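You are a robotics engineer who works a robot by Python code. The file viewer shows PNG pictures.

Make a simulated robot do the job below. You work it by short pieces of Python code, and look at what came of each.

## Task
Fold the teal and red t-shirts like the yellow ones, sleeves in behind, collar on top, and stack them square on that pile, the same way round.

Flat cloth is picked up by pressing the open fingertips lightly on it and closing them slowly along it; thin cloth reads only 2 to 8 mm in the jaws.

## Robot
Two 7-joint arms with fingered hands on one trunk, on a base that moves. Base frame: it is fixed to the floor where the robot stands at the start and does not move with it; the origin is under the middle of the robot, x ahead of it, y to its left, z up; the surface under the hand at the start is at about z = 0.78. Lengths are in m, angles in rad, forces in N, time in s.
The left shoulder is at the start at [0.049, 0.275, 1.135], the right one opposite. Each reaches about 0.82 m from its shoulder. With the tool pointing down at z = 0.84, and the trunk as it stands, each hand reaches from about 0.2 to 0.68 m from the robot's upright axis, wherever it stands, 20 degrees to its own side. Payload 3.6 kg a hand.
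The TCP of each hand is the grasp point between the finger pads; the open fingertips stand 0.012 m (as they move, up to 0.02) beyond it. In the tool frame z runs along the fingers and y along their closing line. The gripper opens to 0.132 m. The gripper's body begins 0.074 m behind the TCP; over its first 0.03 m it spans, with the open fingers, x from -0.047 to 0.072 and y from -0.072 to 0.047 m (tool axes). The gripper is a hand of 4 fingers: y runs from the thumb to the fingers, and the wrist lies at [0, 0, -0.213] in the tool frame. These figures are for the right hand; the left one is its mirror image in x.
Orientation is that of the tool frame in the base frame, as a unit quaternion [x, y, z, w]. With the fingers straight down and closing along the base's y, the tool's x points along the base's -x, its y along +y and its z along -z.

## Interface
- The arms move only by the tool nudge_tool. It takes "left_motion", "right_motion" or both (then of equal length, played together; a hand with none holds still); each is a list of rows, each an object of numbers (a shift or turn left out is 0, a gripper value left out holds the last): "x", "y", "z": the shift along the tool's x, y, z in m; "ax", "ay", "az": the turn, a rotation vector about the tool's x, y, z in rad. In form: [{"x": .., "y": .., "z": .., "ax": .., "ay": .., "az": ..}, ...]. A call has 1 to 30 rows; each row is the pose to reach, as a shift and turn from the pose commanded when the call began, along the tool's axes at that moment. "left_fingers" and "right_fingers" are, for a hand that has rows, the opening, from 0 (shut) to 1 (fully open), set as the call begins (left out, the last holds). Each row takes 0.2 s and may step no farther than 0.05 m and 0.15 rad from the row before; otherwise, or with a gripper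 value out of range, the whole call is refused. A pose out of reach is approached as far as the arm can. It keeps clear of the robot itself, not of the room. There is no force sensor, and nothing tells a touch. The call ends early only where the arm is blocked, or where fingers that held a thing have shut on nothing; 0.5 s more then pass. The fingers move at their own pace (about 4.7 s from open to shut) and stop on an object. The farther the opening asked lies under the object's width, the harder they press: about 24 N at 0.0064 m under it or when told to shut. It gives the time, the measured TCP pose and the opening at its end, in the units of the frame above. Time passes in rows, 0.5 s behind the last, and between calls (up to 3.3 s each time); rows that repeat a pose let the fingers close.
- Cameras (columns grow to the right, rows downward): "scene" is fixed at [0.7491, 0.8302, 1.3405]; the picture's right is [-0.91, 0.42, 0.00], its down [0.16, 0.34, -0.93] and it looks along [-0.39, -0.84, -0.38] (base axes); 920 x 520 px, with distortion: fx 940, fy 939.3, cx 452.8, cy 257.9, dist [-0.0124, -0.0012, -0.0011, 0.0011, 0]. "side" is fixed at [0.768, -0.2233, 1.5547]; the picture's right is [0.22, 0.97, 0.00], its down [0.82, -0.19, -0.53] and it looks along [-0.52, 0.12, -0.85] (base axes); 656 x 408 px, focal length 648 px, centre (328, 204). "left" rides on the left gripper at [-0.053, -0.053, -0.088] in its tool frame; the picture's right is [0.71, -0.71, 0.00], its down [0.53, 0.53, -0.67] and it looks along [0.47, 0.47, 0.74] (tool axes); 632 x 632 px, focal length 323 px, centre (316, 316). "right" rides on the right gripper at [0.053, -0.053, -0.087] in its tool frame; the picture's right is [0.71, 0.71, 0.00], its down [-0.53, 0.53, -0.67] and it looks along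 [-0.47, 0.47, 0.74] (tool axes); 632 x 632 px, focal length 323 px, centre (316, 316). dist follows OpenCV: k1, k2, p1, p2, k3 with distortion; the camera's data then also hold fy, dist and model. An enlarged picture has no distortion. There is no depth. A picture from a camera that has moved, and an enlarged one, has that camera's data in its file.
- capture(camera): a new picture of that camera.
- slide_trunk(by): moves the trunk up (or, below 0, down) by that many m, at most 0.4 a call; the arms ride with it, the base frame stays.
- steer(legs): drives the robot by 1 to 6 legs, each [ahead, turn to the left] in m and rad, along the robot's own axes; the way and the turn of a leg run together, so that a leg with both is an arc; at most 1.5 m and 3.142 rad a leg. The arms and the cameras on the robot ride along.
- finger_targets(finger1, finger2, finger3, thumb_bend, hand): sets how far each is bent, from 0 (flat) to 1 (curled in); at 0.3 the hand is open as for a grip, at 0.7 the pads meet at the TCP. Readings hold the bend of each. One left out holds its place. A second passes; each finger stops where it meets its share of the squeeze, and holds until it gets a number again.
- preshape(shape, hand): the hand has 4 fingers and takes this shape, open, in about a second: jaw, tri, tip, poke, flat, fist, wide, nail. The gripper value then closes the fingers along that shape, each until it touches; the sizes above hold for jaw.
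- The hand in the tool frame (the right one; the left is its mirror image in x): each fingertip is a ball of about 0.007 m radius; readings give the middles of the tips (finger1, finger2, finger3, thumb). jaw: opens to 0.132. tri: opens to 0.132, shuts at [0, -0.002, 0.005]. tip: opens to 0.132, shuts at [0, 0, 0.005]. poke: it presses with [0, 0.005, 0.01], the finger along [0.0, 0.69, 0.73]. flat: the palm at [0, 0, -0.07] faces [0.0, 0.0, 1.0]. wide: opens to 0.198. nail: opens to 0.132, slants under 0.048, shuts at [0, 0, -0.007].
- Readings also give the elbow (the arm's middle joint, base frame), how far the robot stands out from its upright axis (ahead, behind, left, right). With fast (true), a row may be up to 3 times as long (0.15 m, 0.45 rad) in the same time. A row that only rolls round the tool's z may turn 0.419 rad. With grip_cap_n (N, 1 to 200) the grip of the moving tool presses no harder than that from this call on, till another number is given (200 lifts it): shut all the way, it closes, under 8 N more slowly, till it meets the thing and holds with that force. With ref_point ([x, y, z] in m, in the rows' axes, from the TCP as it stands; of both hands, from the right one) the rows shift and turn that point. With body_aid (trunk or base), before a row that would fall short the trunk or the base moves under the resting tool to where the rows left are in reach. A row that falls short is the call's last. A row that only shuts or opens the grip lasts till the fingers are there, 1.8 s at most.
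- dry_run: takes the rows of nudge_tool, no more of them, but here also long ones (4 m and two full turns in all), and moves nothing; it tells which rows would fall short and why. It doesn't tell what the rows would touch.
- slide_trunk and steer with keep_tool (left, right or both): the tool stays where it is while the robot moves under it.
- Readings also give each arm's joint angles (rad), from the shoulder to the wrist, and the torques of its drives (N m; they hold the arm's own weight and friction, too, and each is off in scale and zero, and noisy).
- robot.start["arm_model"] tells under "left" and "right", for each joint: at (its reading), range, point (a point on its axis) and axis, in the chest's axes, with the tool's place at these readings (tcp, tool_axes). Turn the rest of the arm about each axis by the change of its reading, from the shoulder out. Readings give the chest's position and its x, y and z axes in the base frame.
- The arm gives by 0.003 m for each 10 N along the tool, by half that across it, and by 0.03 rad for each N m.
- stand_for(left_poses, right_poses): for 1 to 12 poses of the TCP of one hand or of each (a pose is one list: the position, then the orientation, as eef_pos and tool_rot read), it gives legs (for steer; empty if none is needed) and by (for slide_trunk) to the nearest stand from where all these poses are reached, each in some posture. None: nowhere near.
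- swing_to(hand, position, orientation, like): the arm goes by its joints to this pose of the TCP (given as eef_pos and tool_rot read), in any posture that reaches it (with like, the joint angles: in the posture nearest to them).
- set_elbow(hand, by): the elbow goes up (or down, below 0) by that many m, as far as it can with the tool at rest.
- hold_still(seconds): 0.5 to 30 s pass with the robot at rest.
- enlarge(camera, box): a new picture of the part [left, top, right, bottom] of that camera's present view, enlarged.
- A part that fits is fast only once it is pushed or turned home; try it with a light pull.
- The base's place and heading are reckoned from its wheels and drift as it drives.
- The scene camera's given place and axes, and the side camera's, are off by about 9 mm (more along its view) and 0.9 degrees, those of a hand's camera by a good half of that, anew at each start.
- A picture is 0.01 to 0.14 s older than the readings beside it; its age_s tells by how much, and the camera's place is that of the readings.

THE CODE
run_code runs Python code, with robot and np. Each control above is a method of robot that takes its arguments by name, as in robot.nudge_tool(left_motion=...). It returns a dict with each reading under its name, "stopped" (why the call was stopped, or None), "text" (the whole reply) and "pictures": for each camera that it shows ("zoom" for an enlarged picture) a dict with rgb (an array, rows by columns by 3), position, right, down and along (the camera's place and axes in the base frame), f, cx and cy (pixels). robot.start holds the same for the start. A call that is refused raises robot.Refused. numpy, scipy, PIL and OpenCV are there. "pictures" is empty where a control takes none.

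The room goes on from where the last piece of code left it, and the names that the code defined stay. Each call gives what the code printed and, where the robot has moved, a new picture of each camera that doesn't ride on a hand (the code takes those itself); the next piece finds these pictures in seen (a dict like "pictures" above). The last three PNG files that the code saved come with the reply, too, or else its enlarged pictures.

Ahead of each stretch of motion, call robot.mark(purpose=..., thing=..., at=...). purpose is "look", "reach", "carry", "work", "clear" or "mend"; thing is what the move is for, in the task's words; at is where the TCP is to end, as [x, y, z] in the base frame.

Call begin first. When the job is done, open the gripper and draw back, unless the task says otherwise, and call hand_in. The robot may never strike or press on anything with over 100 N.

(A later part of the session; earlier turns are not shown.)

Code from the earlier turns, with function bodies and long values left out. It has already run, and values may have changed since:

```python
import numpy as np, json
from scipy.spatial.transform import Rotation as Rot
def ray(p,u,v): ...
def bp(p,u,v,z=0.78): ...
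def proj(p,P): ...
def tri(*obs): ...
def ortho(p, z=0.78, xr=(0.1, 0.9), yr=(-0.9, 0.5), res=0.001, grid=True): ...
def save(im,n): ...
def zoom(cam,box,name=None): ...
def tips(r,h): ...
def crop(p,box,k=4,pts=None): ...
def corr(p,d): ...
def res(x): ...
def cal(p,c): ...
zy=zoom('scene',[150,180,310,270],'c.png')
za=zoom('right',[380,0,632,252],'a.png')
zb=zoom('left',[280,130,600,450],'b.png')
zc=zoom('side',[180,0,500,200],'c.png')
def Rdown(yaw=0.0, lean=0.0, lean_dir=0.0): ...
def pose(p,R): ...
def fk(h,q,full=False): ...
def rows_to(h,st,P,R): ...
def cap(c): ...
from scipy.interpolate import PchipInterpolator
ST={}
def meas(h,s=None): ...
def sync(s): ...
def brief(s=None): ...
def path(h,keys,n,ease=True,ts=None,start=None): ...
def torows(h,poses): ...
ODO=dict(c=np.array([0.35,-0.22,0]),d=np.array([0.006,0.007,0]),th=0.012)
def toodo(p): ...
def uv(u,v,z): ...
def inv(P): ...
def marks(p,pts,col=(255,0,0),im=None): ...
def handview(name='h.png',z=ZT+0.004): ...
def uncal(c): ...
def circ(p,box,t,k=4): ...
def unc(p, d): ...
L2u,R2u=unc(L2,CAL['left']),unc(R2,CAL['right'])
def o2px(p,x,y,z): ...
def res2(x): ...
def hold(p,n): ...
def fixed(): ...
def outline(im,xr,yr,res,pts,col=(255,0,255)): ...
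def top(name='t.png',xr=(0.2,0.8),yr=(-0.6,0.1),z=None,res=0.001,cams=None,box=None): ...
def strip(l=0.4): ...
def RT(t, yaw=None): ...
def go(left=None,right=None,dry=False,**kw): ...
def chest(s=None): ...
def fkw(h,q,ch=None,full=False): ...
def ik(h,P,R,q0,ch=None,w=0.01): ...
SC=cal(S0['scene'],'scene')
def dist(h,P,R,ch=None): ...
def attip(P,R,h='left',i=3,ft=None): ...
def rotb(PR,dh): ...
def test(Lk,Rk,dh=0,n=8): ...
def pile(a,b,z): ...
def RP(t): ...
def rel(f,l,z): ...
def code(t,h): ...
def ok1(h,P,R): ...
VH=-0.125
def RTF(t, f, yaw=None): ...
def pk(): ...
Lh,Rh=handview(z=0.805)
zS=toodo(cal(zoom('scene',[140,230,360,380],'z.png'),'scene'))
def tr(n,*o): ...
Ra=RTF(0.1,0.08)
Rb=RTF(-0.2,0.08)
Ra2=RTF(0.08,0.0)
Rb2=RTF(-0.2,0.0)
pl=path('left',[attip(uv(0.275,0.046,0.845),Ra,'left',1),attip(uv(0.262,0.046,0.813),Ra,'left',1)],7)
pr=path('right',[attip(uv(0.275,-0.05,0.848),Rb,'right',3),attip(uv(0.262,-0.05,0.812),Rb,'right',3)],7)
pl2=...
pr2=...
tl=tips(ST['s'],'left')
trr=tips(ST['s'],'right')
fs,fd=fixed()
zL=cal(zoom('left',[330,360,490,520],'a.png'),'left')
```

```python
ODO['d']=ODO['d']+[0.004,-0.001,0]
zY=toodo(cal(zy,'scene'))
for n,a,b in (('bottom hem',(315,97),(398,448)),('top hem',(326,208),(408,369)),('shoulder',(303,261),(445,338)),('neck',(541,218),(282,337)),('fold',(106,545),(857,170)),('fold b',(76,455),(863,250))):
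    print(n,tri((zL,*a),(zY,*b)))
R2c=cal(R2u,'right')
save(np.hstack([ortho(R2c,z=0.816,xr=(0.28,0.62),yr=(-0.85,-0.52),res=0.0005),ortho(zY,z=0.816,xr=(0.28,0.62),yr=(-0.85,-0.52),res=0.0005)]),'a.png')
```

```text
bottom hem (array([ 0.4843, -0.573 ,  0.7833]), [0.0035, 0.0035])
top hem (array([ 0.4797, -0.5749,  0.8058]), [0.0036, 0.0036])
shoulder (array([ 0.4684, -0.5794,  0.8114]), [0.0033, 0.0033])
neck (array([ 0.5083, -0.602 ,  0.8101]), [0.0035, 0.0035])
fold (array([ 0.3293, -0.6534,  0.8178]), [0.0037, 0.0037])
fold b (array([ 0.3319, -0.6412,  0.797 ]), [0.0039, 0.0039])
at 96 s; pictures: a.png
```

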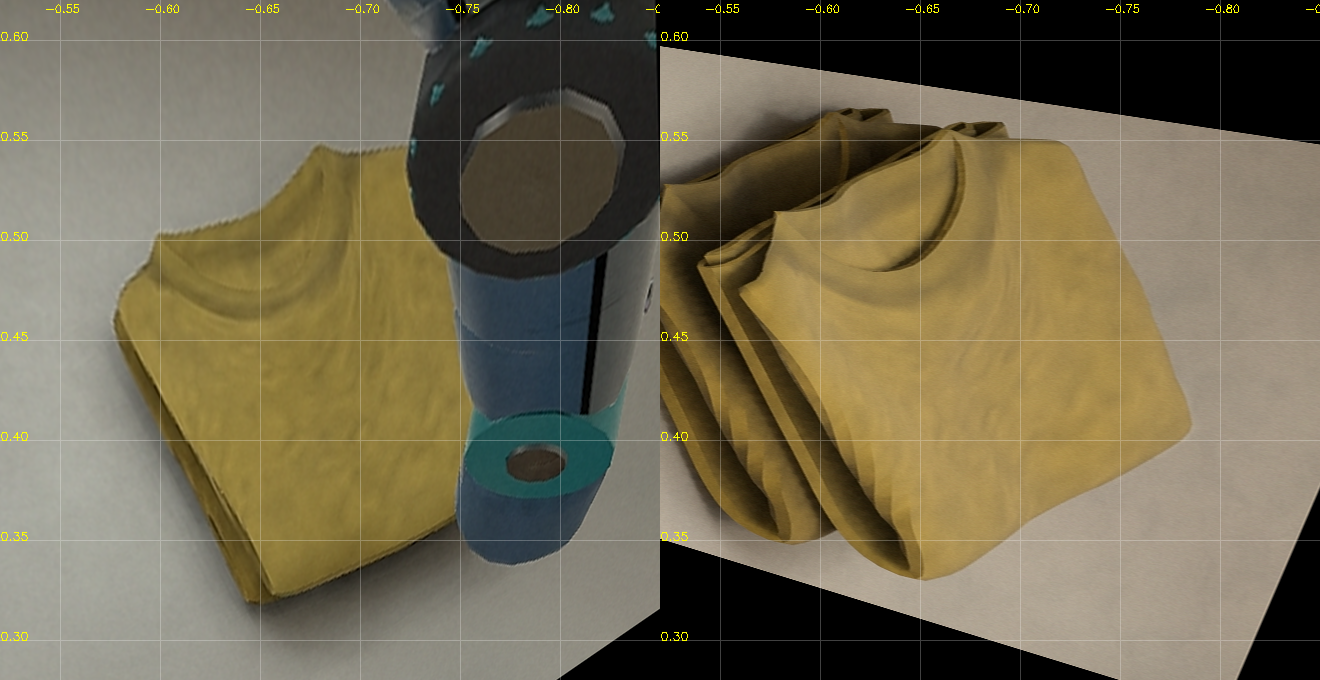

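```python
PH=np.radians(26); PC=np.array([0.439,-0.688])
B=cal(zb,'left');Cc=cal(zc,'side');A=cal(za,'right')
def line3(*obs):
    Ns=[];ds=[]
    for p,a,b in obs:
        o,d1=ray(p,*a);_,d2=ray(p,*b);n=np.cross(d1,d2);n/=np.linalg.norm(n);Ns.append(n);ds.append(n@o)
    Ns=np.array(Ns);ds=np.array(ds)
    return {z:np.linalg.lstsq(Ns[:,:2],ds-Ns[:,2]*z,rcond=None)[0].round(3).tolist() for z in (0.25,0.70,0.78,0.88)}
print('FL-left',line3((Cc,(548,55),(522,315)),(SC,(722,347),(676,497)),(B,(233,483),(178,225))))
print('front',line3((Cc,(280,59),(385,333)),(SC,(589,240),(590,468)),(B,(523,303),(275,157))))
print('FR',line3((Cc,(199,112),(205,357)),(SC,(567,258),(551,420))), line3((Cc,(139,115),(180,361)),(SC,(567,258),(551,420))))
```

```text
FL-left {0.25: [0.186, 0.118], 0.7: [0.116, 0.136], 0.78: [0.103, 0.139], 0.88: [0.088, 0.143]}
front {0.25: [0.181, 0.107], 0.7: [0.136, -0.016], 0.78: [0.129, -0.037], 0.88: [0.119, -0.065]}
FR {0.25: [0.115, -0.162], 0.7: [0.11, -0.143], 0.78: [0.109, -0.139], 0.88: [0.108, -0.135]} {0.25: [0.116, -0.162], 0.7: [0.091, -0.171], 0.78: [0.086, -0.172], 0.88: [0.081, -0.174]}
at 96 s; pictures: none, as the robot has not moved
```

```python
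robot.mark(purpose="work",thing="teal t-shirt, smooth the collar end down",at=list(uv(0.39,0.075,0.81)))
s=robot.steer(legs=[[-0.03,-0.165]],keep_tool='both'); ST['s']=s; print(s['stopped'],s['robot x, y, heading']); sync(s)
Ra=RTF(0.15,0.08); Rb=RTF(-0.2,0.08); Ra2=RTF(0.15,0.03); Rb2=RTF(-0.2,0.03)
pl=path('left',[attip(uv(0.275,0.046,0.845),Ra,'left',1),attip(uv(0.262,0.046,0.813),Ra,'left',1)],7)
pr=path('right',[attip(uv(0.275,-0.05,0.848),Rb,'right',3),attip(uv(0.262,-0.05,0.812),Rb,'right',3)],7)
pl2=path('left',[attip(uv(0.32,0.05,0.811),Ra,'left',1),attip(uv(0.385,0.056,0.808),Ra2,'left',1),attip(uv(0.39,0.056,0.845),Ra2,'left',1)],14,start=pl[-1])
pr2=path('right',[attip(uv(0.32,-0.048,0.811),Rb,'right',3),attip(uv(0.385,-0.042,0.808),Rb2,'right',3),attip(uv(0.39,-0.042,0.845),Rb2,'right',3)],14,start=pr[-1])
print(max(dist('left',*p) for p in pl2))
go(pl+pl2,pr+pr2)
Lh,Rh=handview(z=0.805); zS=toodo(cal(zoom('scene',[140,230,360,380],'z.png'),'scene')); top(box=pk(),yr=(-0.6,-0.1),xr=(0.3,0.7),z=0.80,res=0.0007,cams=[Lh,Rh])
```

```text
None [0.0683, -0.188, -0.544]
0.615
DRY: left hand would fall short: row 16, 17, 18, 19, 20, 21 (row 16: the arm is stretched; short by 0.007 m and 0.0 rad; the last pose is in reach with the trunk moved by -0.05 m; with body_aid the robot looks for a place from which the rows are in reach)
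left fingertips at the last pose, as now bent (base frame): [[0.574, -0.378, 0.858], [0.537, -0.47, 0.845], [0.55, -0.569, 0.854], [0.582, -0.476, 0.838]]
right fingertips at the last pose, as now bent (base frame): [[0.402, -0.55, 0.852], [0.394, -0.451, 0.836], [0.426, -0.359, 0.858], [0.44, -0.457, 0.846]]
Traceback (most recent call last):
  File "code62", line 10, in <module>
    go(pl+pl2,pr+pr2)
    ~~^^^^^^^^^^^^^^^
  File "code28", line 11, in go
    if not dry: raise RuntimeError('not in reach')
                ^^^^^^^^^^^^^^^^^^^^^^^^^^^^^^^^^^
RuntimeError: not in reach
at 99 s; pictures: scene, side
```

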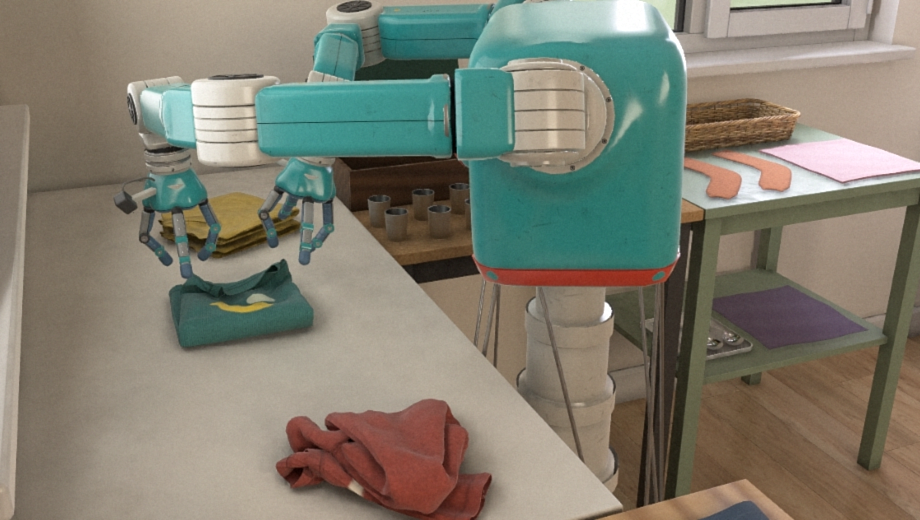

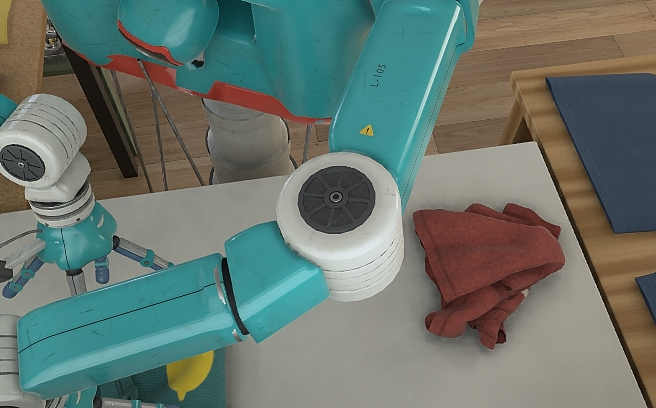

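```python
Ra=RTF(0.1,0.08); Rb=RTF(-0.25,0.08); Ra2=RTF(-0.02,-0.03); Rb2=RTF(-0.28,0.0)
pl=path('left',[attip(uv(0.275,0.046,0.845),Ra,'left',1),attip(uv(0.262,0.046,0.813),Ra,'left',1)],7)
pr=path('right',[attip(uv(0.275,-0.05,0.848),Rb,'right',3),attip(uv(0.262,-0.05,0.812),Rb,'right',3)],7)
pl2=path('left',[attip(uv(0.32,0.05,0.811),RTF(0.05,0.04),'left',1),attip(uv(0.385,0.056,0.808),Ra2,'left',1),attip(uv(0.385,0.056,0.845),Ra2,'left',1)],14,start=pl[-1])
pr2=path('right',[attip(uv(0.32,-0.048,0.811),Rb,'right',3),attip(uv(0.385,-0.042,0.808),Rb2,'right',3),attip(uv(0.385,-0.042,0.845),Rb2,'right',3)],14,start=pr[-1])
print(max(dist('left',*p) for p in pl2))
go(pl+pl2,pr+pr2)
Lh,Rh=handview(z=0.805); zS=toodo(cal(zoom('scene',[140,230,360,380],'z.png'),'scene')); top(box=pk(),yr=(-0.6,-0.1),xr=(0.3,0.7),z=0.80,res=0.0007,cams=[Lh,Rh])
```

```text
0.581
t 103.3 stopped None base [0.0683, -0.188, -0.544] chest [0.0764, -0.1928, 1.1054]
left [ 0.5604 -0.4687  0.851 ] err [-0.2 -0.7  0.5] [ 0.     0.004 -0.001] w 0.0335 bend [0.05, 0.6, 0.05, 0.6] 
   q [1.585, 0.225, -1.412, 0.813, -1.524, 1.4, 1.312] tq [16.48, 4.19, 4.59, -0.24, -0.1, 0.06, 0.09] elbow [0.4899, -0.1821, 1.1039] 
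   tips [[0.5727, -0.3734, 0.8569], [0.5378, -0.4661, 0.8455], [0.5475, -0.5634, 0.864], [0.5842, -0.472, 0.8465]]
right [ 0.4152 -0.4495  0.8431] err [-0.7  0.  -0.5] [0.003 0.004 0.003] w 0.0345 bend [0.05, 0.6, 0.06, 0.59] 
   q [1.48, 0.614, -1.45, 1.897, -1.934, 1.279, 1.22] tq [10.16, 3.46, 5.72, 0.17, -0.11, -0.13, -0.06] elbow [0.1881, -0.6711, 1.1061] 
   tips [[0.4008, -0.5448, 0.8518], [0.3954, -0.4468, 0.8321], [0.4248, -0.3541, 0.8513], [0.4401, -0.4532, 0.8444]]
at 103 s; pictures: scene, side, h.png, z.png, t.png
```

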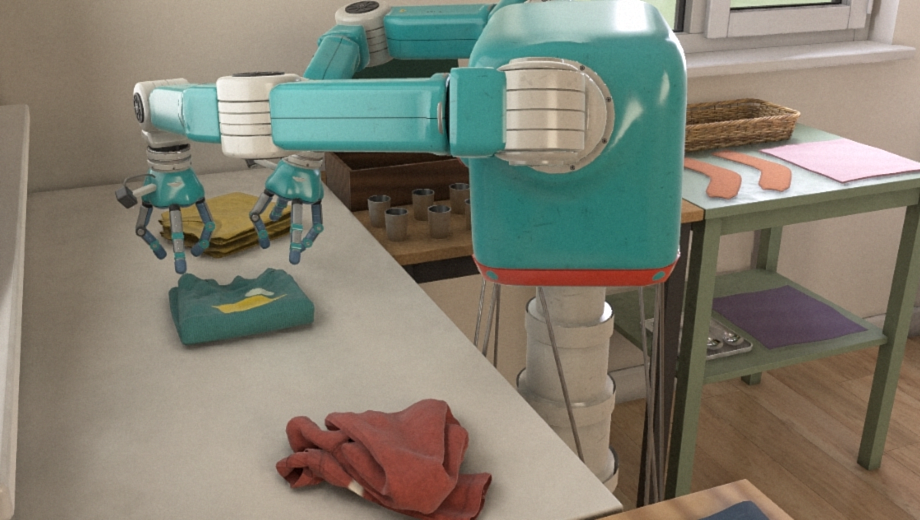

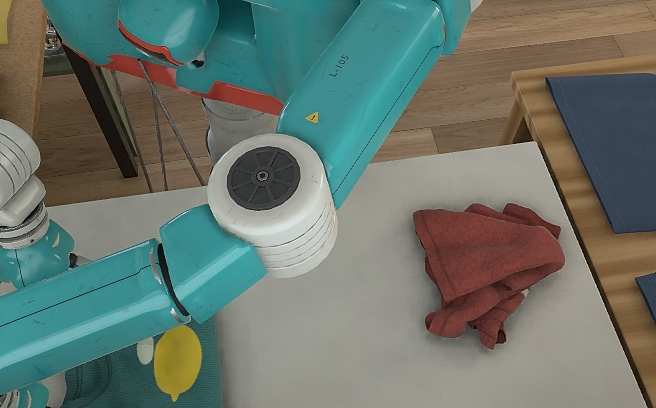

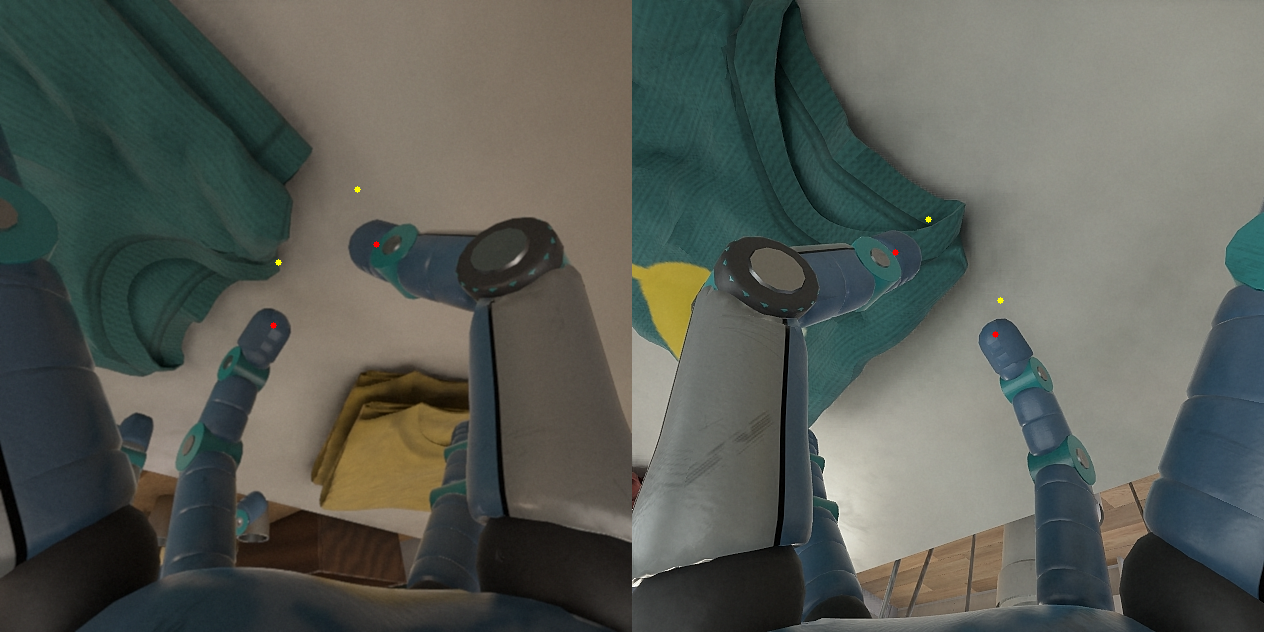

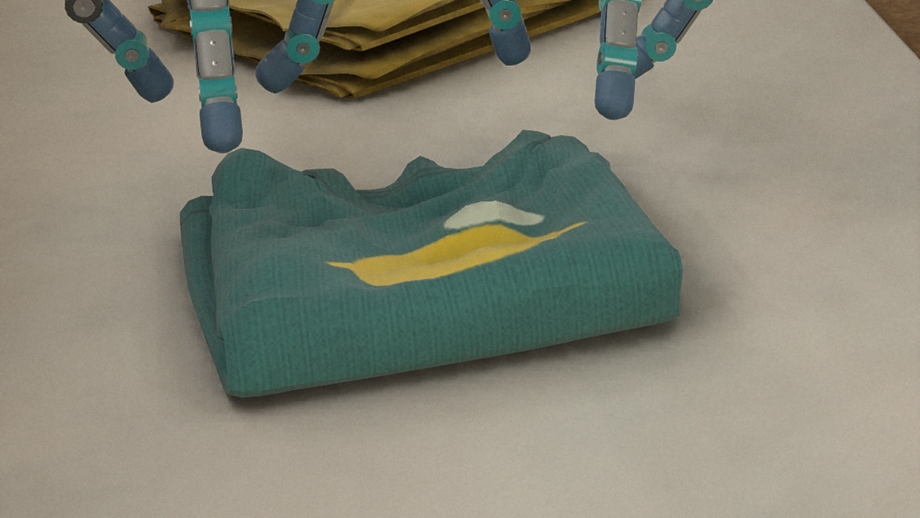

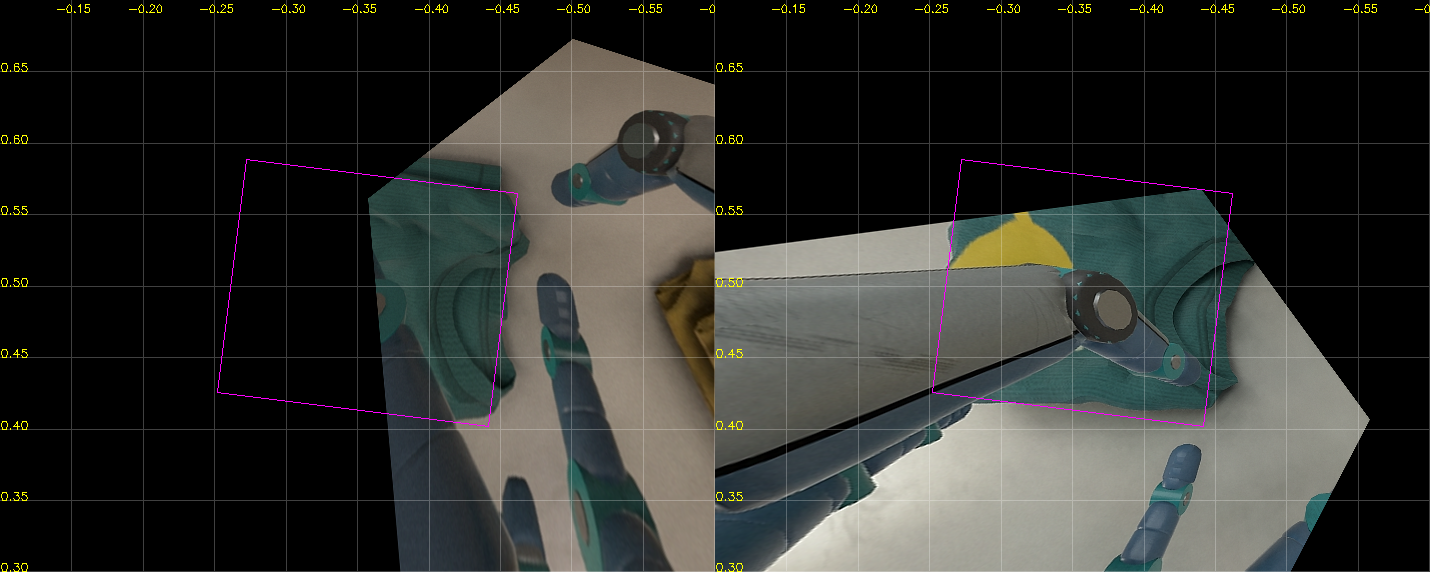

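```python
def two(M,psi,f=0.,tl=0.25,tr=0.25,hw=0.07,ol=-0.45,orr=0.,fl=None,fr=None):
    # M: midpoint, psi: heading of the packet's collar end; f: body leans toward the collar end; tl,tr: outward leans
    a=np.array([np.cos(psi),np.sin(psi),0]); b=np.array([-np.sin(psi),np.cos(psi),0]); vh=psi+np.pi/2
    F=lambda g: Rot.from_rotvec(b*g).as_matrix()
    Rl=F(f if fl is None else fl)@Rdown(vh+np.pi/2+ol,tl,vh+ol+np.pi); Rr=F(f if fr is None else fr)@Rdown(vh+np.pi/2+orr,-tr,vh+orr+np.pi)
    return (np.array(M)+hw*b,Rl),(np.array(M)-hw*b,Rr)
def seq(keys,n,ts=None,ease=True):
    K=np.array(keys,float); ts=np.linspace(0,1,len(K)) if ts is None else np.array(ts)
    t=np.arange(1,n+1)/n
    if ease: t=np.clip(0.45*t+0.55*(1-np.cos(np.pi*t))/2,0,1)
    V=PchipInterpolator(ts,K)(t)
    o=[two(v[:3],v[3],tl=v[6],tr=v[7],hw=v[8],fl=v[4],fr=v[5],ol=OL) for v in V]
    return [a for a,b in o],[b for a,b in o]
def chk(l,r,step=3):
    idx=sorted(set(list(range(0,len(l),step))+[len(l)-1]))
    t=robot.dry_run(left_motion=torows('left',[l[i] for i in idx]),right_motion=torows('right',[r[i] for i in idx]))['text']
    print([x for x in t.split('\n') if 'fingertips' not in x],len(idx)); print([dist('left',*l[i]) for i in idx]); print([dist('right',*r[i]) for i in idx])
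OL=-0.45; P0=VH-np.pi/2
K0=[*uv(0.331,0.01,0.80),P0,0,0,0.2,0.25,0.072]
K1=[*uv(0.27,0.01,0.92),P0,-0.35,-0.35,0.2,0.25,0.072]
K2=[*uv(0.26,0.0,1.0),P0+0.15,-0.45,-0.45,0.2,0.25,0.072]
K3=[0.45,-0.53,1.01,P0+1.15,-0.3,-0.4,0.35,0.15,0.072]
K4=[*pile(-0.04,0,1.0),PH,-0.1,-0.3,0.65,0.05,0.072]
K5=[*pile(-0.035,0,0.96),PH,-0.1,-0.3,0.65,0.05,0.072]
K6=[*pile(0.015,0,0.905),PH,-0.05,-0.25,0.6,0.05,0.072]
K7=[*pile(0.046,0,0.845),PH,0,-0.2,0.5,0.05,0.072]
l,r=seq([K0,K1,K2,K3,K4,K5,K6,K7],28,ease=False); l0,r0=two(K0[:3],P0,tl=0.2,hw=0.072)
chk([l0]+l,[r0]+r,1)
```

```text
["left hand would fall short: row 16, 17, 18, 19, 20, 21, 22, 23, 24, 25, 26, 27, 28, 29 (row 16: the arm would meet the robot's body; short by 0.038 m and 0.175 rad; the last pose is in reach with the trunk moved by -0.05 m; with body_aid the robot looks for a place from which the rows are in reach)"] 29
[0.593, 0.556, 0.527, 0.506, 0.494, 0.485, 0.476, 0.465, 0.455, 0.45, 0.457, 0.473, 0.491, 0.508, 0.525, 0.543, 0.552, 0.552, 0.551, 0.55, 0.549, 0.548, 0.547, 0.546, 0.548, 0.551, 0.555, 0.56, 0.567]
[0.43, 0.436, 0.447, 0.457, 0.465, 0.469, 0.468, 0.464, 0.455, 0.424, 0.381, 0.367, 0.388, 0.432, 0.491, 0.537, 0.554, 0.553, 0.553, 0.552, 0.552, 0.555, 0.561, 0.57, 0.578, 0.584, 0.591, 0.597, 0.603]
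at 103 s; pictures: scene, side
```

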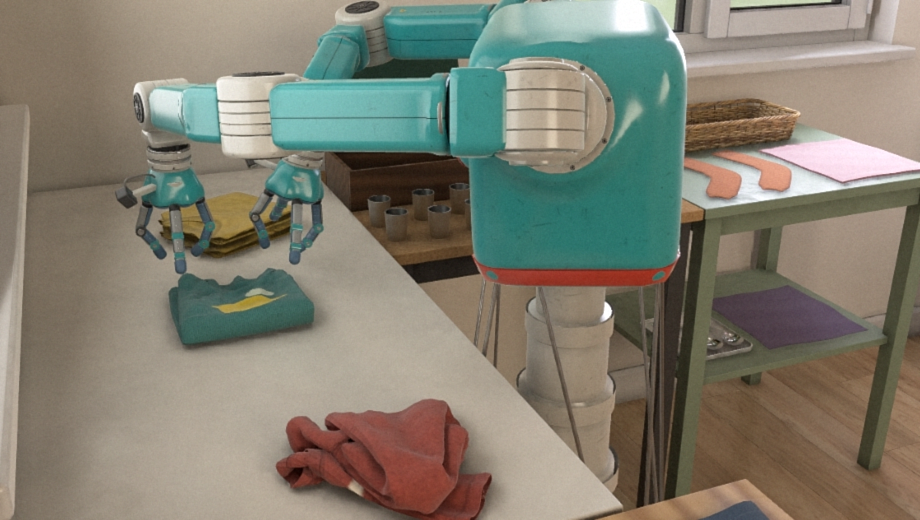

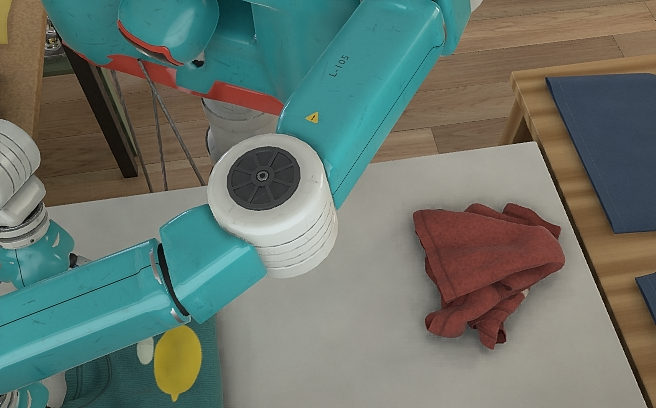

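```python
def wr(P,R):
    w=np.array(P)-0.213*R[:,2]; x0,y0,h=ST['s']['robot x, y, heading']; d=w[:2]-[x0,y0]
    return round(d[0]*np.cos(h)+d[1]*np.sin(h),3),round(-d[0]*np.sin(h)+d[1]*np.cos(h),3),round(w[2],3)
for OL in (-0.45,-0.7):
  for tl,fl in ((0.65,-0.1),(0.65,0.15),(0.85,0.0),(0.85,0.2),(1.0,0.1)):
    K3=[0.47,-0.53,1.01,P0+1.15,-0.2,-0.4,0.45,0.15,0.072]
    K4=[*pile(-0.04,0,1.0),PH,fl,-0.3,tl,0.05,0.072]
    K5=[*pile(-0.035,0,0.96),PH,fl,-0.3,tl,0.05,0.072]
    K6=[*pile(0.015,0,0.905),PH,fl/2,-0.3,tl-0.1,0.03,0.072]
    K7=[*pile(0.046,0,0.845),PH,0,-0.28,0.55,0.0,0.072]
    l,r=seq([K0,K1,K2,K3,K4,K5,K6,K7],14,ease=False); l0,r0=two(K0[:3],P0,tl=0.15,hw=0.072,ol=OL)
    t=robot.dry_run(left_motion=torows('left',[l0]+l),right_motion=torows('right',[r0]+r))['text']
    print(OL,tl,fl,wr(*l[7]),[x[:170] for x in t.split('\n') if 'fingertips' not in x])
```

```text
-0.45 0.65 -0.1 (np.float64(0.417), np.float64(-0.135), np.float64(1.174)) ["left hand would fall short: row 9, 10, 11, 12, 13, 14, 15 (row 9: the arm would meet the robot's body; short by 0.058 m and 0.244 rad; the last pose is in reach with the "]
-0.45 0.65 0.15 (np.float64(0.44), np.float64(-0.1), np.float64(1.159)) ["left hand would fall short: row 9, 10, 11, 12, 13, 14, 15 (row 9: the arm would meet the robot's body; short by 0.033 m and 0.157 rad; the last pose is in reach with the "]
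-0.45 0.85 0.0 (np.float64(0.41), np.float64(-0.094), np.float64(1.141)) ["left hand would fall short: row 9, 10, 11, 12, 13, 14, 15 (row 9: the arm would meet the robot's body; short by 0.039 m and 0.175 rad; the last pose is in reach with the "]
-0.45 0.85 0.2 (np.float64(0.425), np.float64(-0.072), np.float64(1.124)) ["left hand would fall short: row 9, 10, 11, 12, 13, 14, 15 (row 9: the arm would meet the robot's body; short by 0.016 m and 0.087 rad; the last pose is in reach with the "]
-0.45 1.0 0.1 (np.float64(0.406), np.float64(-0.068), np.float64(1.107)) ["left hand would fall short: row 9 (row 9: the arm would meet the robot's body; short by 0.008 m and 0.052 rad; the last pose is in reach with the trunk moved by -0.05 m; "]
-0.7 0.65 -0.1 (np.float64(0.447), np.float64(-0.122), np.float64(1.177)) ["left hand would fall short: row 9, 10, 11, 12 (row 9: the arm would meet the robot's body; short by 0.015 m and 0.07 rad; the last pose is in reach with the trunk moved b"]
-0.7 0.65 0.15 (np.float64(0.469), np.float64(-0.087), np.float64(1.155)) ['every row is in reach']
-0.7 0.85 0.0 (np.float64(0.447), np.float64(-0.078), np.float64(1.141)) ['every row is in reach']
-0.7 0.85 0.2 (np.float64(0.461), np.float64(-0.056), np.float64(1.117)) ['every row is in reach']
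-0.7 1.0 0.1 (np.float64(0.447), np.float64(-0.05), np.float64(1.103)) ['every row is in reach']
at 103 s; pictures: scene, side
```

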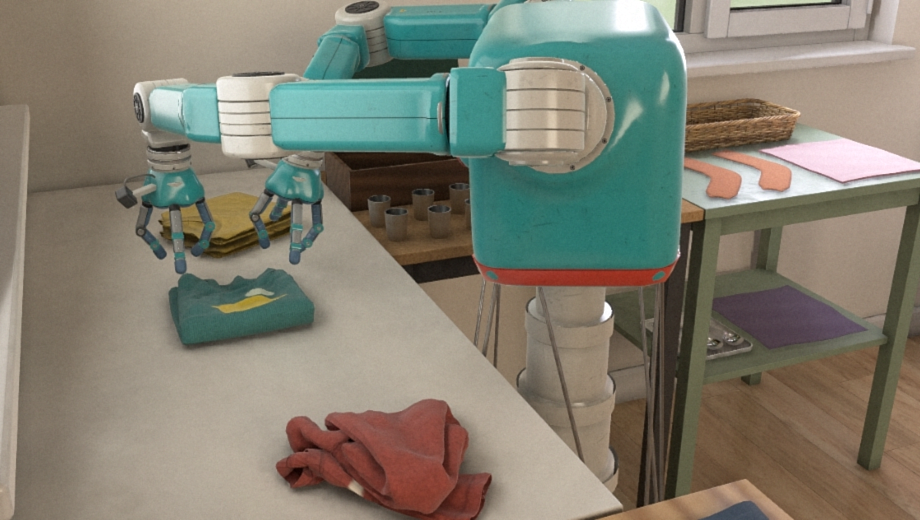

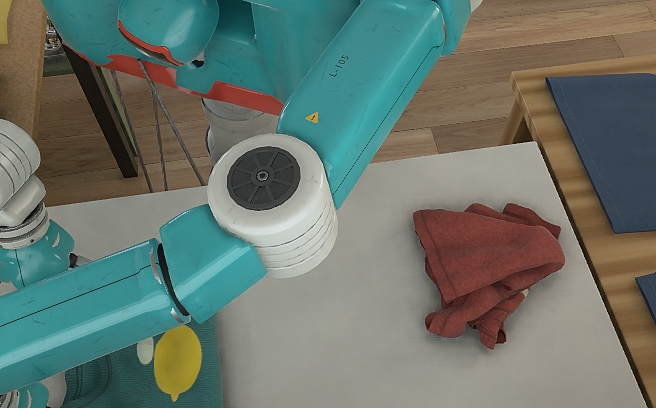

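```python
def seq(keys,n,ts=None,ease=True):
    K=np.array(keys,float); ts=np.linspace(0,1,len(K)) if ts is None else np.array(ts)
    t=np.arange(1,n+1)/n
    if ease: t=np.clip(0.45*t+0.55*(1-np.cos(np.pi*t))/2,0,1)
    V=PchipInterpolator(ts,K)(t)
    o=[two(v[:3],v[3],tl=v[6],tr=v[7],hw=v[8],fl=v[4],fr=v[5],ol=v[9]) for v in V]
    return [a for a,b in o],[b for a,b in o]
K0=[*uv(0.329,0.01,0.80),P0,0,0,0.17,0.25,0.072,-0.55]
K1=[*uv(0.27,0.01,0.92),P0,-0.3,-0.3,0.2,0.25,0.072,-0.55]
K2=[*uv(0.26,0.0,1.0),P0+0.15,-0.4,-0.4,0.25,0.25,0.072,-0.55]
K3=[0.47,-0.53,1.01,P0+1.15,-0.2,-0.35,0.45,0.15,0.072,-0.6]
K4=[*pile(-0.04,0,1.0),PH,0.1,-0.25,0.72,0.05,0.072,-0.7]
K5=[*pile(-0.035,0,0.96),PH,0.1,-0.25,0.72,0.05,0.072,-0.7]
K6=[*pile(0.015,0,0.905),PH,0.05,-0.28,0.6,0.03,0.072,-0.65]
K7=[*pile(0.044,0,0.845),PH,0,-0.28,0.45,0.0,0.072,-0.6]
l,r=seq([K0,K1,K2,K3,K4,K5,K6,K7],28,ease=False); l0,r0=two(K0[:3],P0,tl=0.17,hw=0.072,ol=-0.55)
chk([l0]+l,[r0]+r,1)
```

```text
['every row is in reach'] 29
[0.586, 0.554, 0.528, 0.51, 0.5, 0.493, 0.486, 0.479, 0.473, 0.477, 0.494, 0.517, 0.534, 0.543, 0.545, 0.545, 0.546, 0.545, 0.545, 0.545, 0.545, 0.546, 0.548, 0.552, 0.556, 0.561, 0.567, 0.573, 0.58]
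[0.43, 0.435, 0.444, 0.453, 0.46, 0.464, 0.464, 0.46, 0.452, 0.426, 0.393, 0.391, 0.417, 0.458, 0.508, 0.545, 0.559, 0.558, 0.557, 0.556, 0.556, 0.558, 0.562, 0.567, 0.571, 0.575, 0.579, 0.582, 0.585]
at 103 s; pictures: scene, side
```

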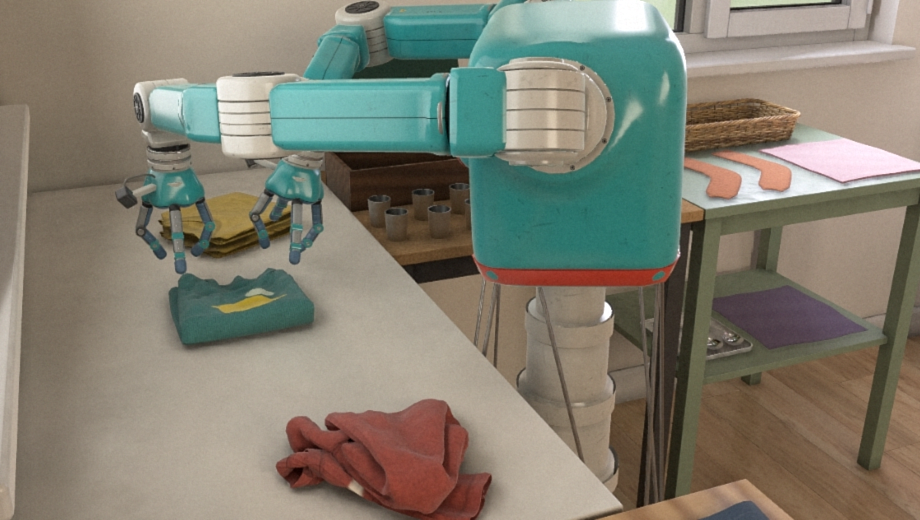

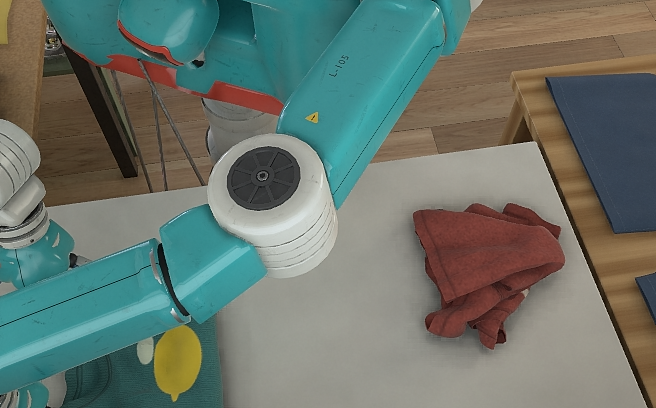

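```python
robot.mark(purpose="reach",thing="folded teal t-shirt, both sides at the collar end",at=list(l0[0]))
up=np.array([0,0,0.04])
go(path('left',[(l0[0]+up,l0[1])],6),path('right',[(r0[0]+up,r0[1])],6),lf=0.34,rf=0.28)
Lh,Rh=handview(z=0.787); top(box=pk(),yr=(-0.6,-0.1),xr=(0.3,0.7),z=0.788,res=0.0007,cams=[Lh,Rh])
```

```text
t 105.0 stopped None base [0.0683, -0.188, -0.544] chest [0.0765, -0.1927, 1.1054]
left [ 0.5711 -0.4129  0.8399] err [ 0.3  0.3 -0.1] [-0.     0.003  0.001] w 0.045 bend [0.05, 0.56, 0.05, 0.56] 
   q [1.534, 0.283, -1.395, 0.778, -1.438, 1.557, 0.651] tq [16.5, 3.21, 4.07, -0.76, -0.07, 0.05, 0.08] elbow [0.503, -0.1641, 1.093] 
   tips [[0.6324, -0.3391, 0.8484], [0.5478, -0.3947, 0.8395], [0.5121, -0.4885, 0.8501], [0.5926, -0.4301, 0.8305]]
right [ 0.4283 -0.3954  0.84  ] err [ 0.3 -0.2 -0. ] [ 0.003 -0.002  0.001] w 0.0377 bend [0.05, 0.59, 0.06, 0.59] 
   q [1.508, 0.445, -1.442, 1.796, -1.918, 1.325, 1.279] tq [10.21, 2.96, 5.49, 0.94, -0.19, -0.18, -0.03] elbow [0.2221, -0.6291, 1.0981] 
   tips [[0.414, -0.4907, 0.8487], [0.4059, -0.3925, 0.8292], [0.4382, -0.3, 0.8482], [0.4531, -0.3986, 0.8418]]
at 105 s; pictures: scene, side, h.png, t.png
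```

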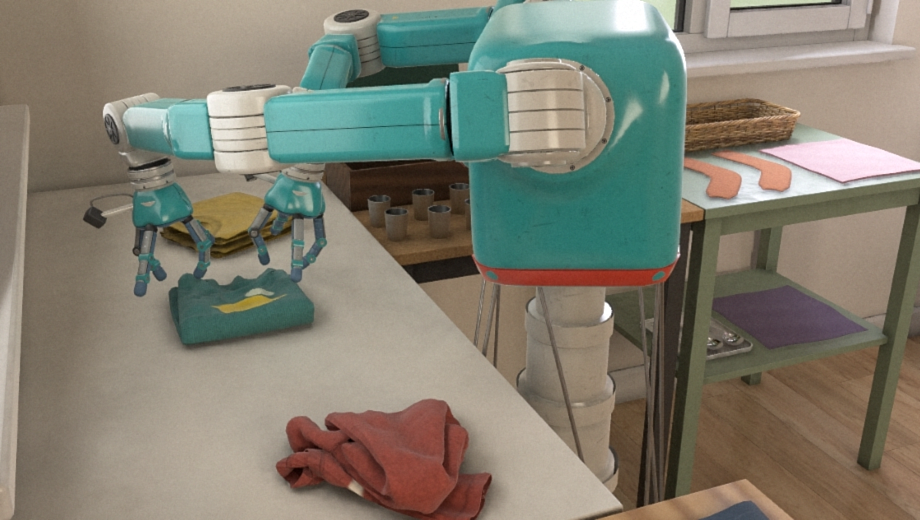

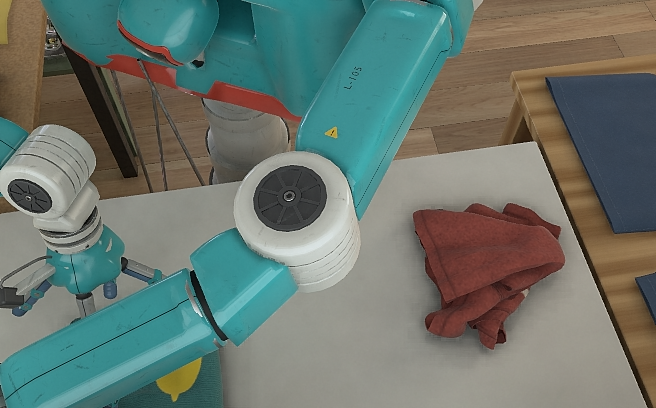

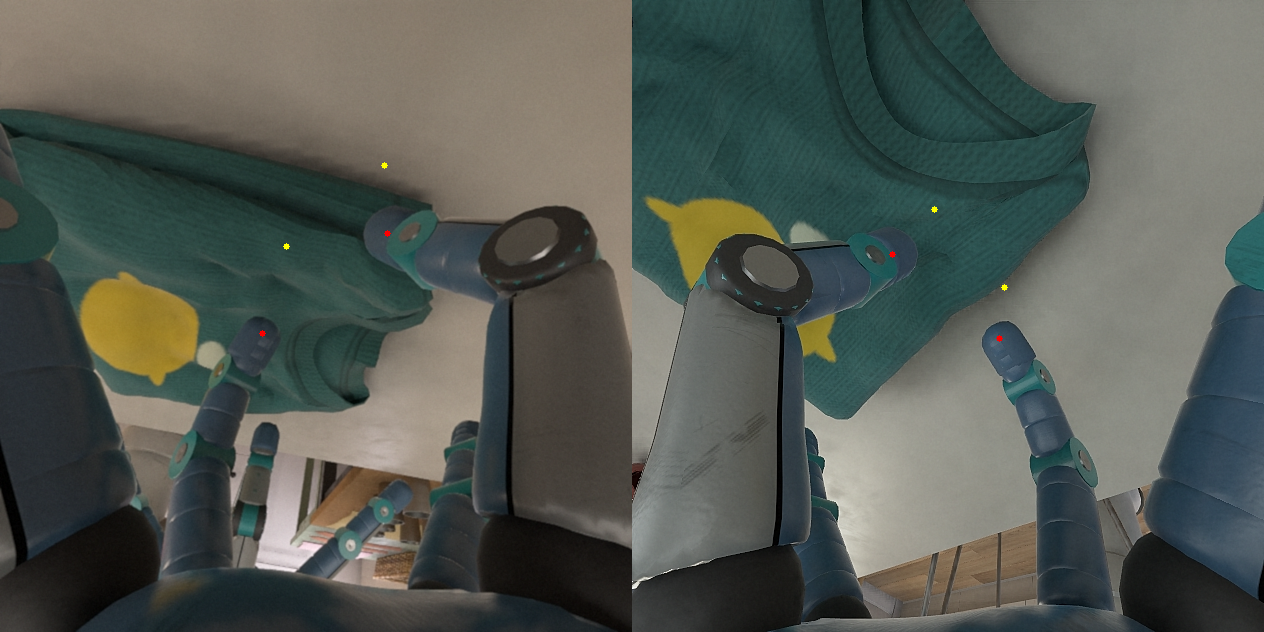

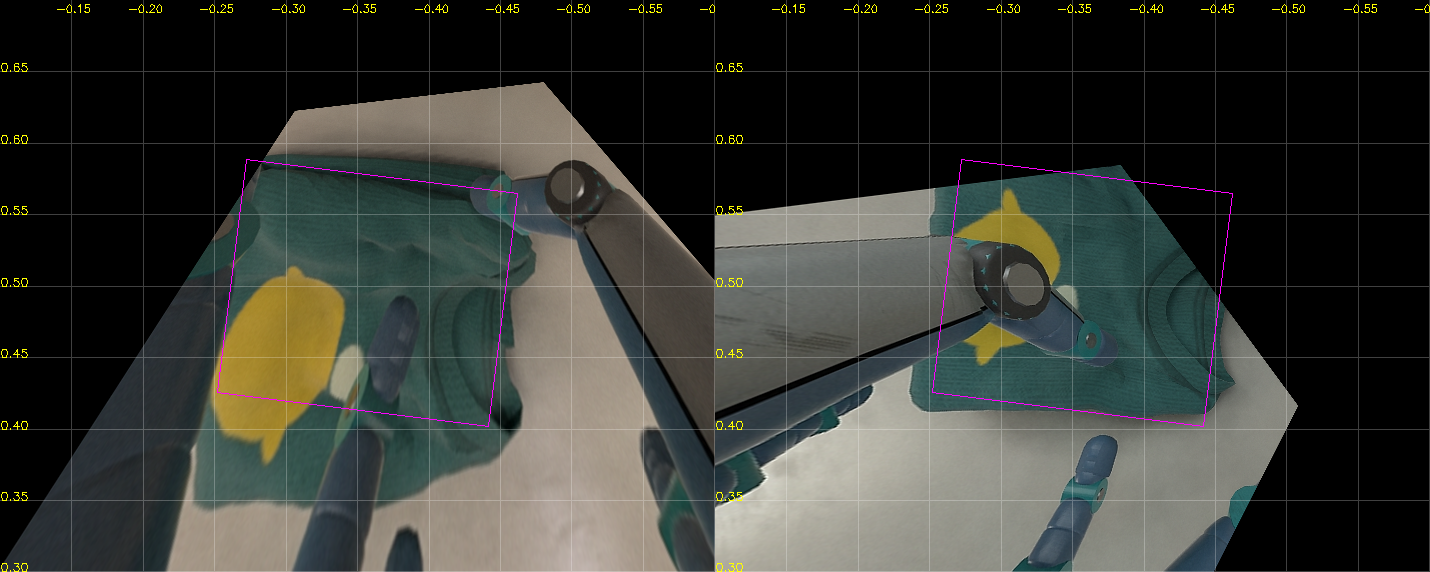

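```python
Pl=l0[0]+[-0.003,0,0]; Pr=r0[0]+[-0.001,-0.002,0]
def Z(P,z): return np.r_[P[:2],z]
go(path('left',[(Z(Pl,0.7985),l0[1])],5),path('right',[(Z(Pr,0.798),r0[1])],5))
go(hold(path('left',[(Z(Pl,0.7955),l0[1])],7,ease=False),3),hold(path('right',[(Z(Pr,0.7945),r0[1])],7,ease=False),3),lf=0,rf=0)
robot.mark(purpose="carry",thing="folded teal t-shirt, to the yellow pile",at=list(pile(0.044,0.07,0.845)))
K0=[*uv(0.329,0.008,0.796),P0,0,0,0.17,0.25,0.071,-0.55]
Ka=[*uv(0.312,0.008,0.86),P0,-0.17,-0.17,0.18,0.25,0.072,-0.55]
l,r=seq([K0,Ka],5); go(l,r)
Lh,Rh=handview(z=0.787); zoom('scene',[120,200,380,380],'z.png');
```

```text
t 106.4 stopped None base [0.0683, -0.188, -0.544] chest [0.0755, -0.1926, 1.1066]
left [ 0.5688 -0.4136  0.8017] err [ 1.  -0.4  3.2] [-0.004 -0.002  0.006] w 0.0452 bend [0.05, 0.56, 0.05, 0.56] 
   q [1.478, 0.236, -1.419, 0.721, -1.466, 1.494, 0.627] tq [13.56, 2.1, 2.96, 0.54, 0.24, 0.11, 0.06] elbow [0.495, -0.1701, 1.0719] 
   tips [[0.6297, -0.3395, 0.8101], [0.5454, -0.3955, 0.8011], [0.5101, -0.4894, 0.812], [0.5899, -0.4296, 0.7922]]
right [ 0.4264 -0.397   0.7999] err [-0.6  0.2  1.9] [ 0.001 -0.     0.001] w 0.0385 bend [0.05, 0.6, 0.06, 0.59] 
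   q [1.452, 0.417, -1.51, 1.758, -1.99, 1.262, 1.288] tq [9.66, 2.82, 4.67, 0.73, -0.18, -0.17, -0.11] elbow [0.2211, -0.626, 1.0781] 
   tips [[0.4121, -0.4923, 0.8088], [0.4046, -0.394, 0.7899], [0.4354, -0.3014, 0.8096], [0.4512, -0.4002, 0.8016]]
t 110.7 stopped None base [0.0683, -0.188, -0.544] chest [0.0751, -0.1924, 1.1064]
left [ 0.566  -0.4129  0.7984] err [-1.8  0.3  2.9] [0.    0.007 0.004] w 0.0132 bend [0.26, 0.62, 0.28, 0.7] 
   q [1.475, 0.225, -1.419, 0.703, -1.461, 1.501, 0.618] tq [14.28, 3.76, 2.55, -1.18, -0.89, -0.67, 0.07] elbow [0.4929, -0.172, 1.07] 
   tips [[0.6134, -0.3524, 0.7945], [0.5493, -0.3992, 0.798], [0.5196, -0.4712, 0.795], [0.5627, -0.4103, 0.7974]]
right [ 0.428  -0.3964  0.7984] err [1.  0.8 3.9] [ 0.005 -0.01   0.   ] w 0.0035 bend [0.28, 0.71, 0.23, 0.65] 
   q [1.449, 0.417, -1.51, 1.756, -2.002, 1.255, 1.29] tq [7.87, 2.29, 3.16, 1.65, 0.5, 0.22, -0.1] elbow [0.2209, -0.6259, 1.0759] 
   tips [[0.4196, -0.4708, 0.7944], [0.429, -0.3968, 0.7919], [0.4385, -0.3169, 0.7973], [0.4429, -0.3991, 0.7975]]
t 113.0 stopped None base [0.0683, -0.188, -0.544] chest [0.076, -0.1926, 1.1062]
left [ 0.5702 -0.3959  0.8602] err [-0.8  0.1  0.2] [ 0.002 -0.003 -0.004] w 0.0127 bend [0.26, 0.63, 0.28, 0.7] 
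   q [1.487, 0.508, -1.333, 1.124, -1.426, 1.436, 0.74] tq [17.34, 4.32, 5.46, -1.11, -0.38, 0.04, 0.0] elbow [0.54, -0.1031, 1.1021] 
   tips [[0.6179, -0.3372, 0.8458], [0.5541, -0.3839, 0.8581], [0.5234, -0.4536, 0.867], [0.5678, -0.3936, 0.8589]]
right [ 0.428  -0.3779  0.86  ] err [-0.1  0.2  0. ] [0.001 0.001 0.001] w 0.0032 bend [0.28, 0.71, 0.27, 0.65] 
   q [1.618, 0.316, -1.468, 1.737, -1.885, 1.48, 1.333] tq [9.78, 2.76, 5.05, 0.69, 0.28, 0.27, -0.13] elbow [0.2481, -0.5876, 1.1219] 
   tips [[0.4197, -0.4519, 0.8692], [0.4287, -0.3794, 0.8537], [0.4385, -0.3045, 0.8434], [0.4429, -0.3807, 0.8591]]
at 113 s; pictures: scene, side, h.png, z.png
```

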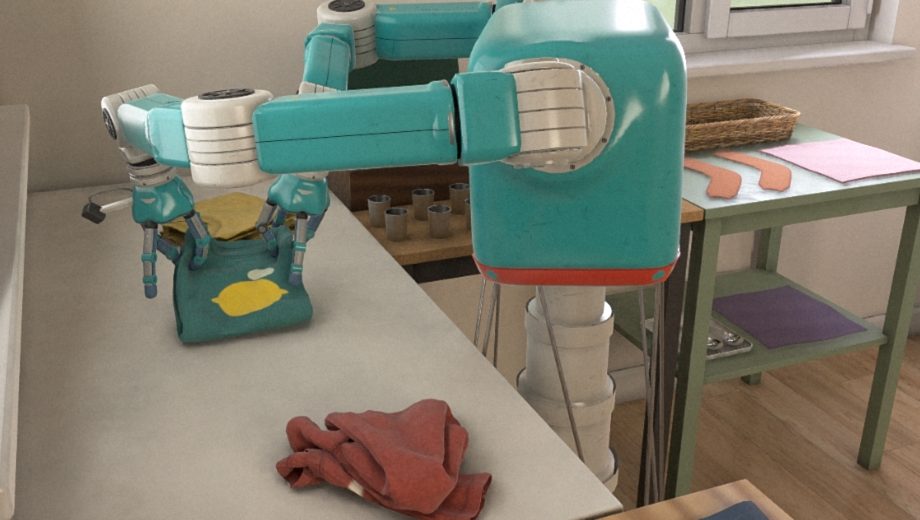

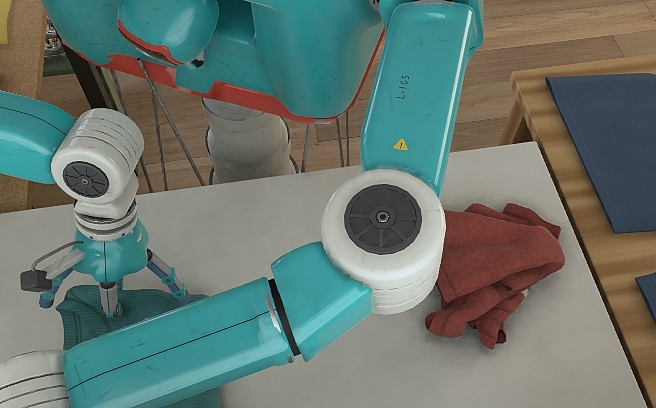

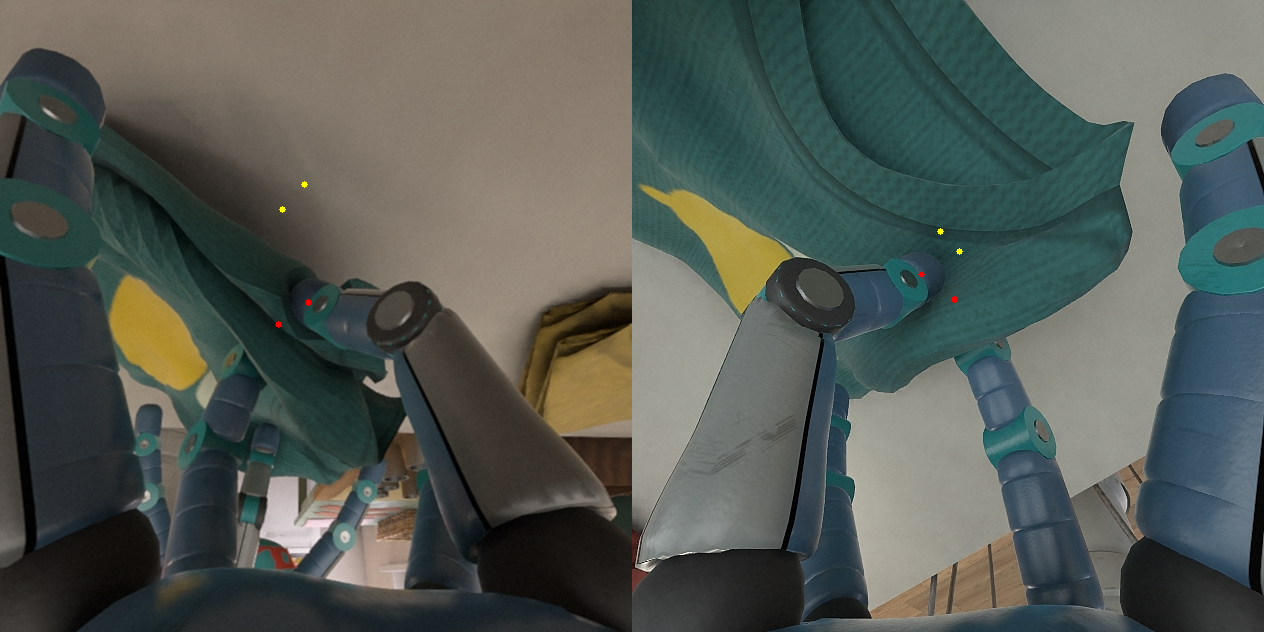

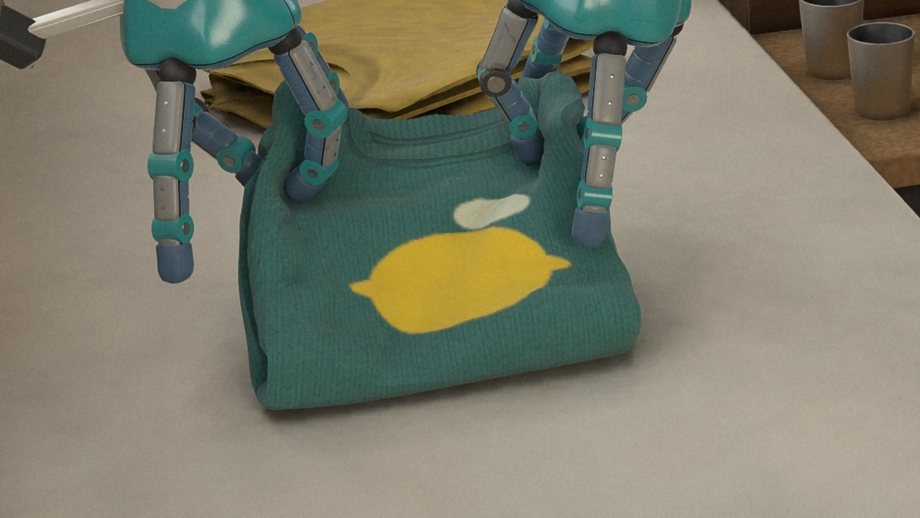

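```python
K1=[*uv(0.275,0.008,0.94),P0,-0.35,-0.35,0.2,0.25,0.073,-0.55]
K2=[*uv(0.275,0.0,1.0),P0+0.2,-0.35,-0.35,0.25,0.25,0.073,-0.55]
K3=[0.47,-0.53,1.01,P0+1.15,-0.15,-0.3,0.45,0.17,0.073,-0.6]
K4=[*pile(-0.025,0,0.995),PH,0.1,-0.15,0.68,0.08,0.072,-0.7]
l,r=seq([Ka,K1,K2,K3,K4],28,ts=[0,0.14,0.28,0.62,1]); go(l,r)
Lh,Rh=handview(z=0.82); zS=toodo(cal(zoom('scene',[110,70,370,280],'z.png'),'scene'))
```

```text
t 119.4 stopped None base [0.0683, -0.188, -0.544] chest [0.0768, -0.1928, 1.1056]
left [ 0.3854 -0.6346  0.9946] err [ 0.4 -0.4 -0.4] [ 0.001  0.001 -0.001] w 0.0127 bend [0.26, 0.62, 0.28, 0.7] 
   q [1.915, 0.173, -1.597, 1.044, -0.984, 0.654, 2.983] tq [15.52, 4.69, 5.12, -1.03, 0.14, -0.24, 0.18] elbow [0.4509, -0.2121, 1.1949] 
   tips [[0.3103, -0.6179, 0.9978], [0.3825, -0.6517, 1.005], [0.4566, -0.6549, 0.9857], [0.3841, -0.6387, 0.9964]]
right [ 0.4487 -0.7632  0.9938] err [ 0.6  0.5 -1.2] [ 0.004  0.005 -0.001] w 0.0032 bend [0.28, 0.71, 0.27, 0.65] 
   q [1.593, 0.782, -1.203, 0.749, -1.396, 1.656, -2.257] tq [12.03, 4.43, 3.65, 0.04, -0.23, -0.49, -0.04] elbow [0.158, -0.6951, 1.164] 
   tips [[0.5157, -0.7304, 1.0012], [0.4499, -0.7628, 0.9874], [0.3814, -0.7951, 0.9787], [0.4433, -0.7508, 0.9894]]
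at 120 s; pictures: scene, side, h.png, z.png
```

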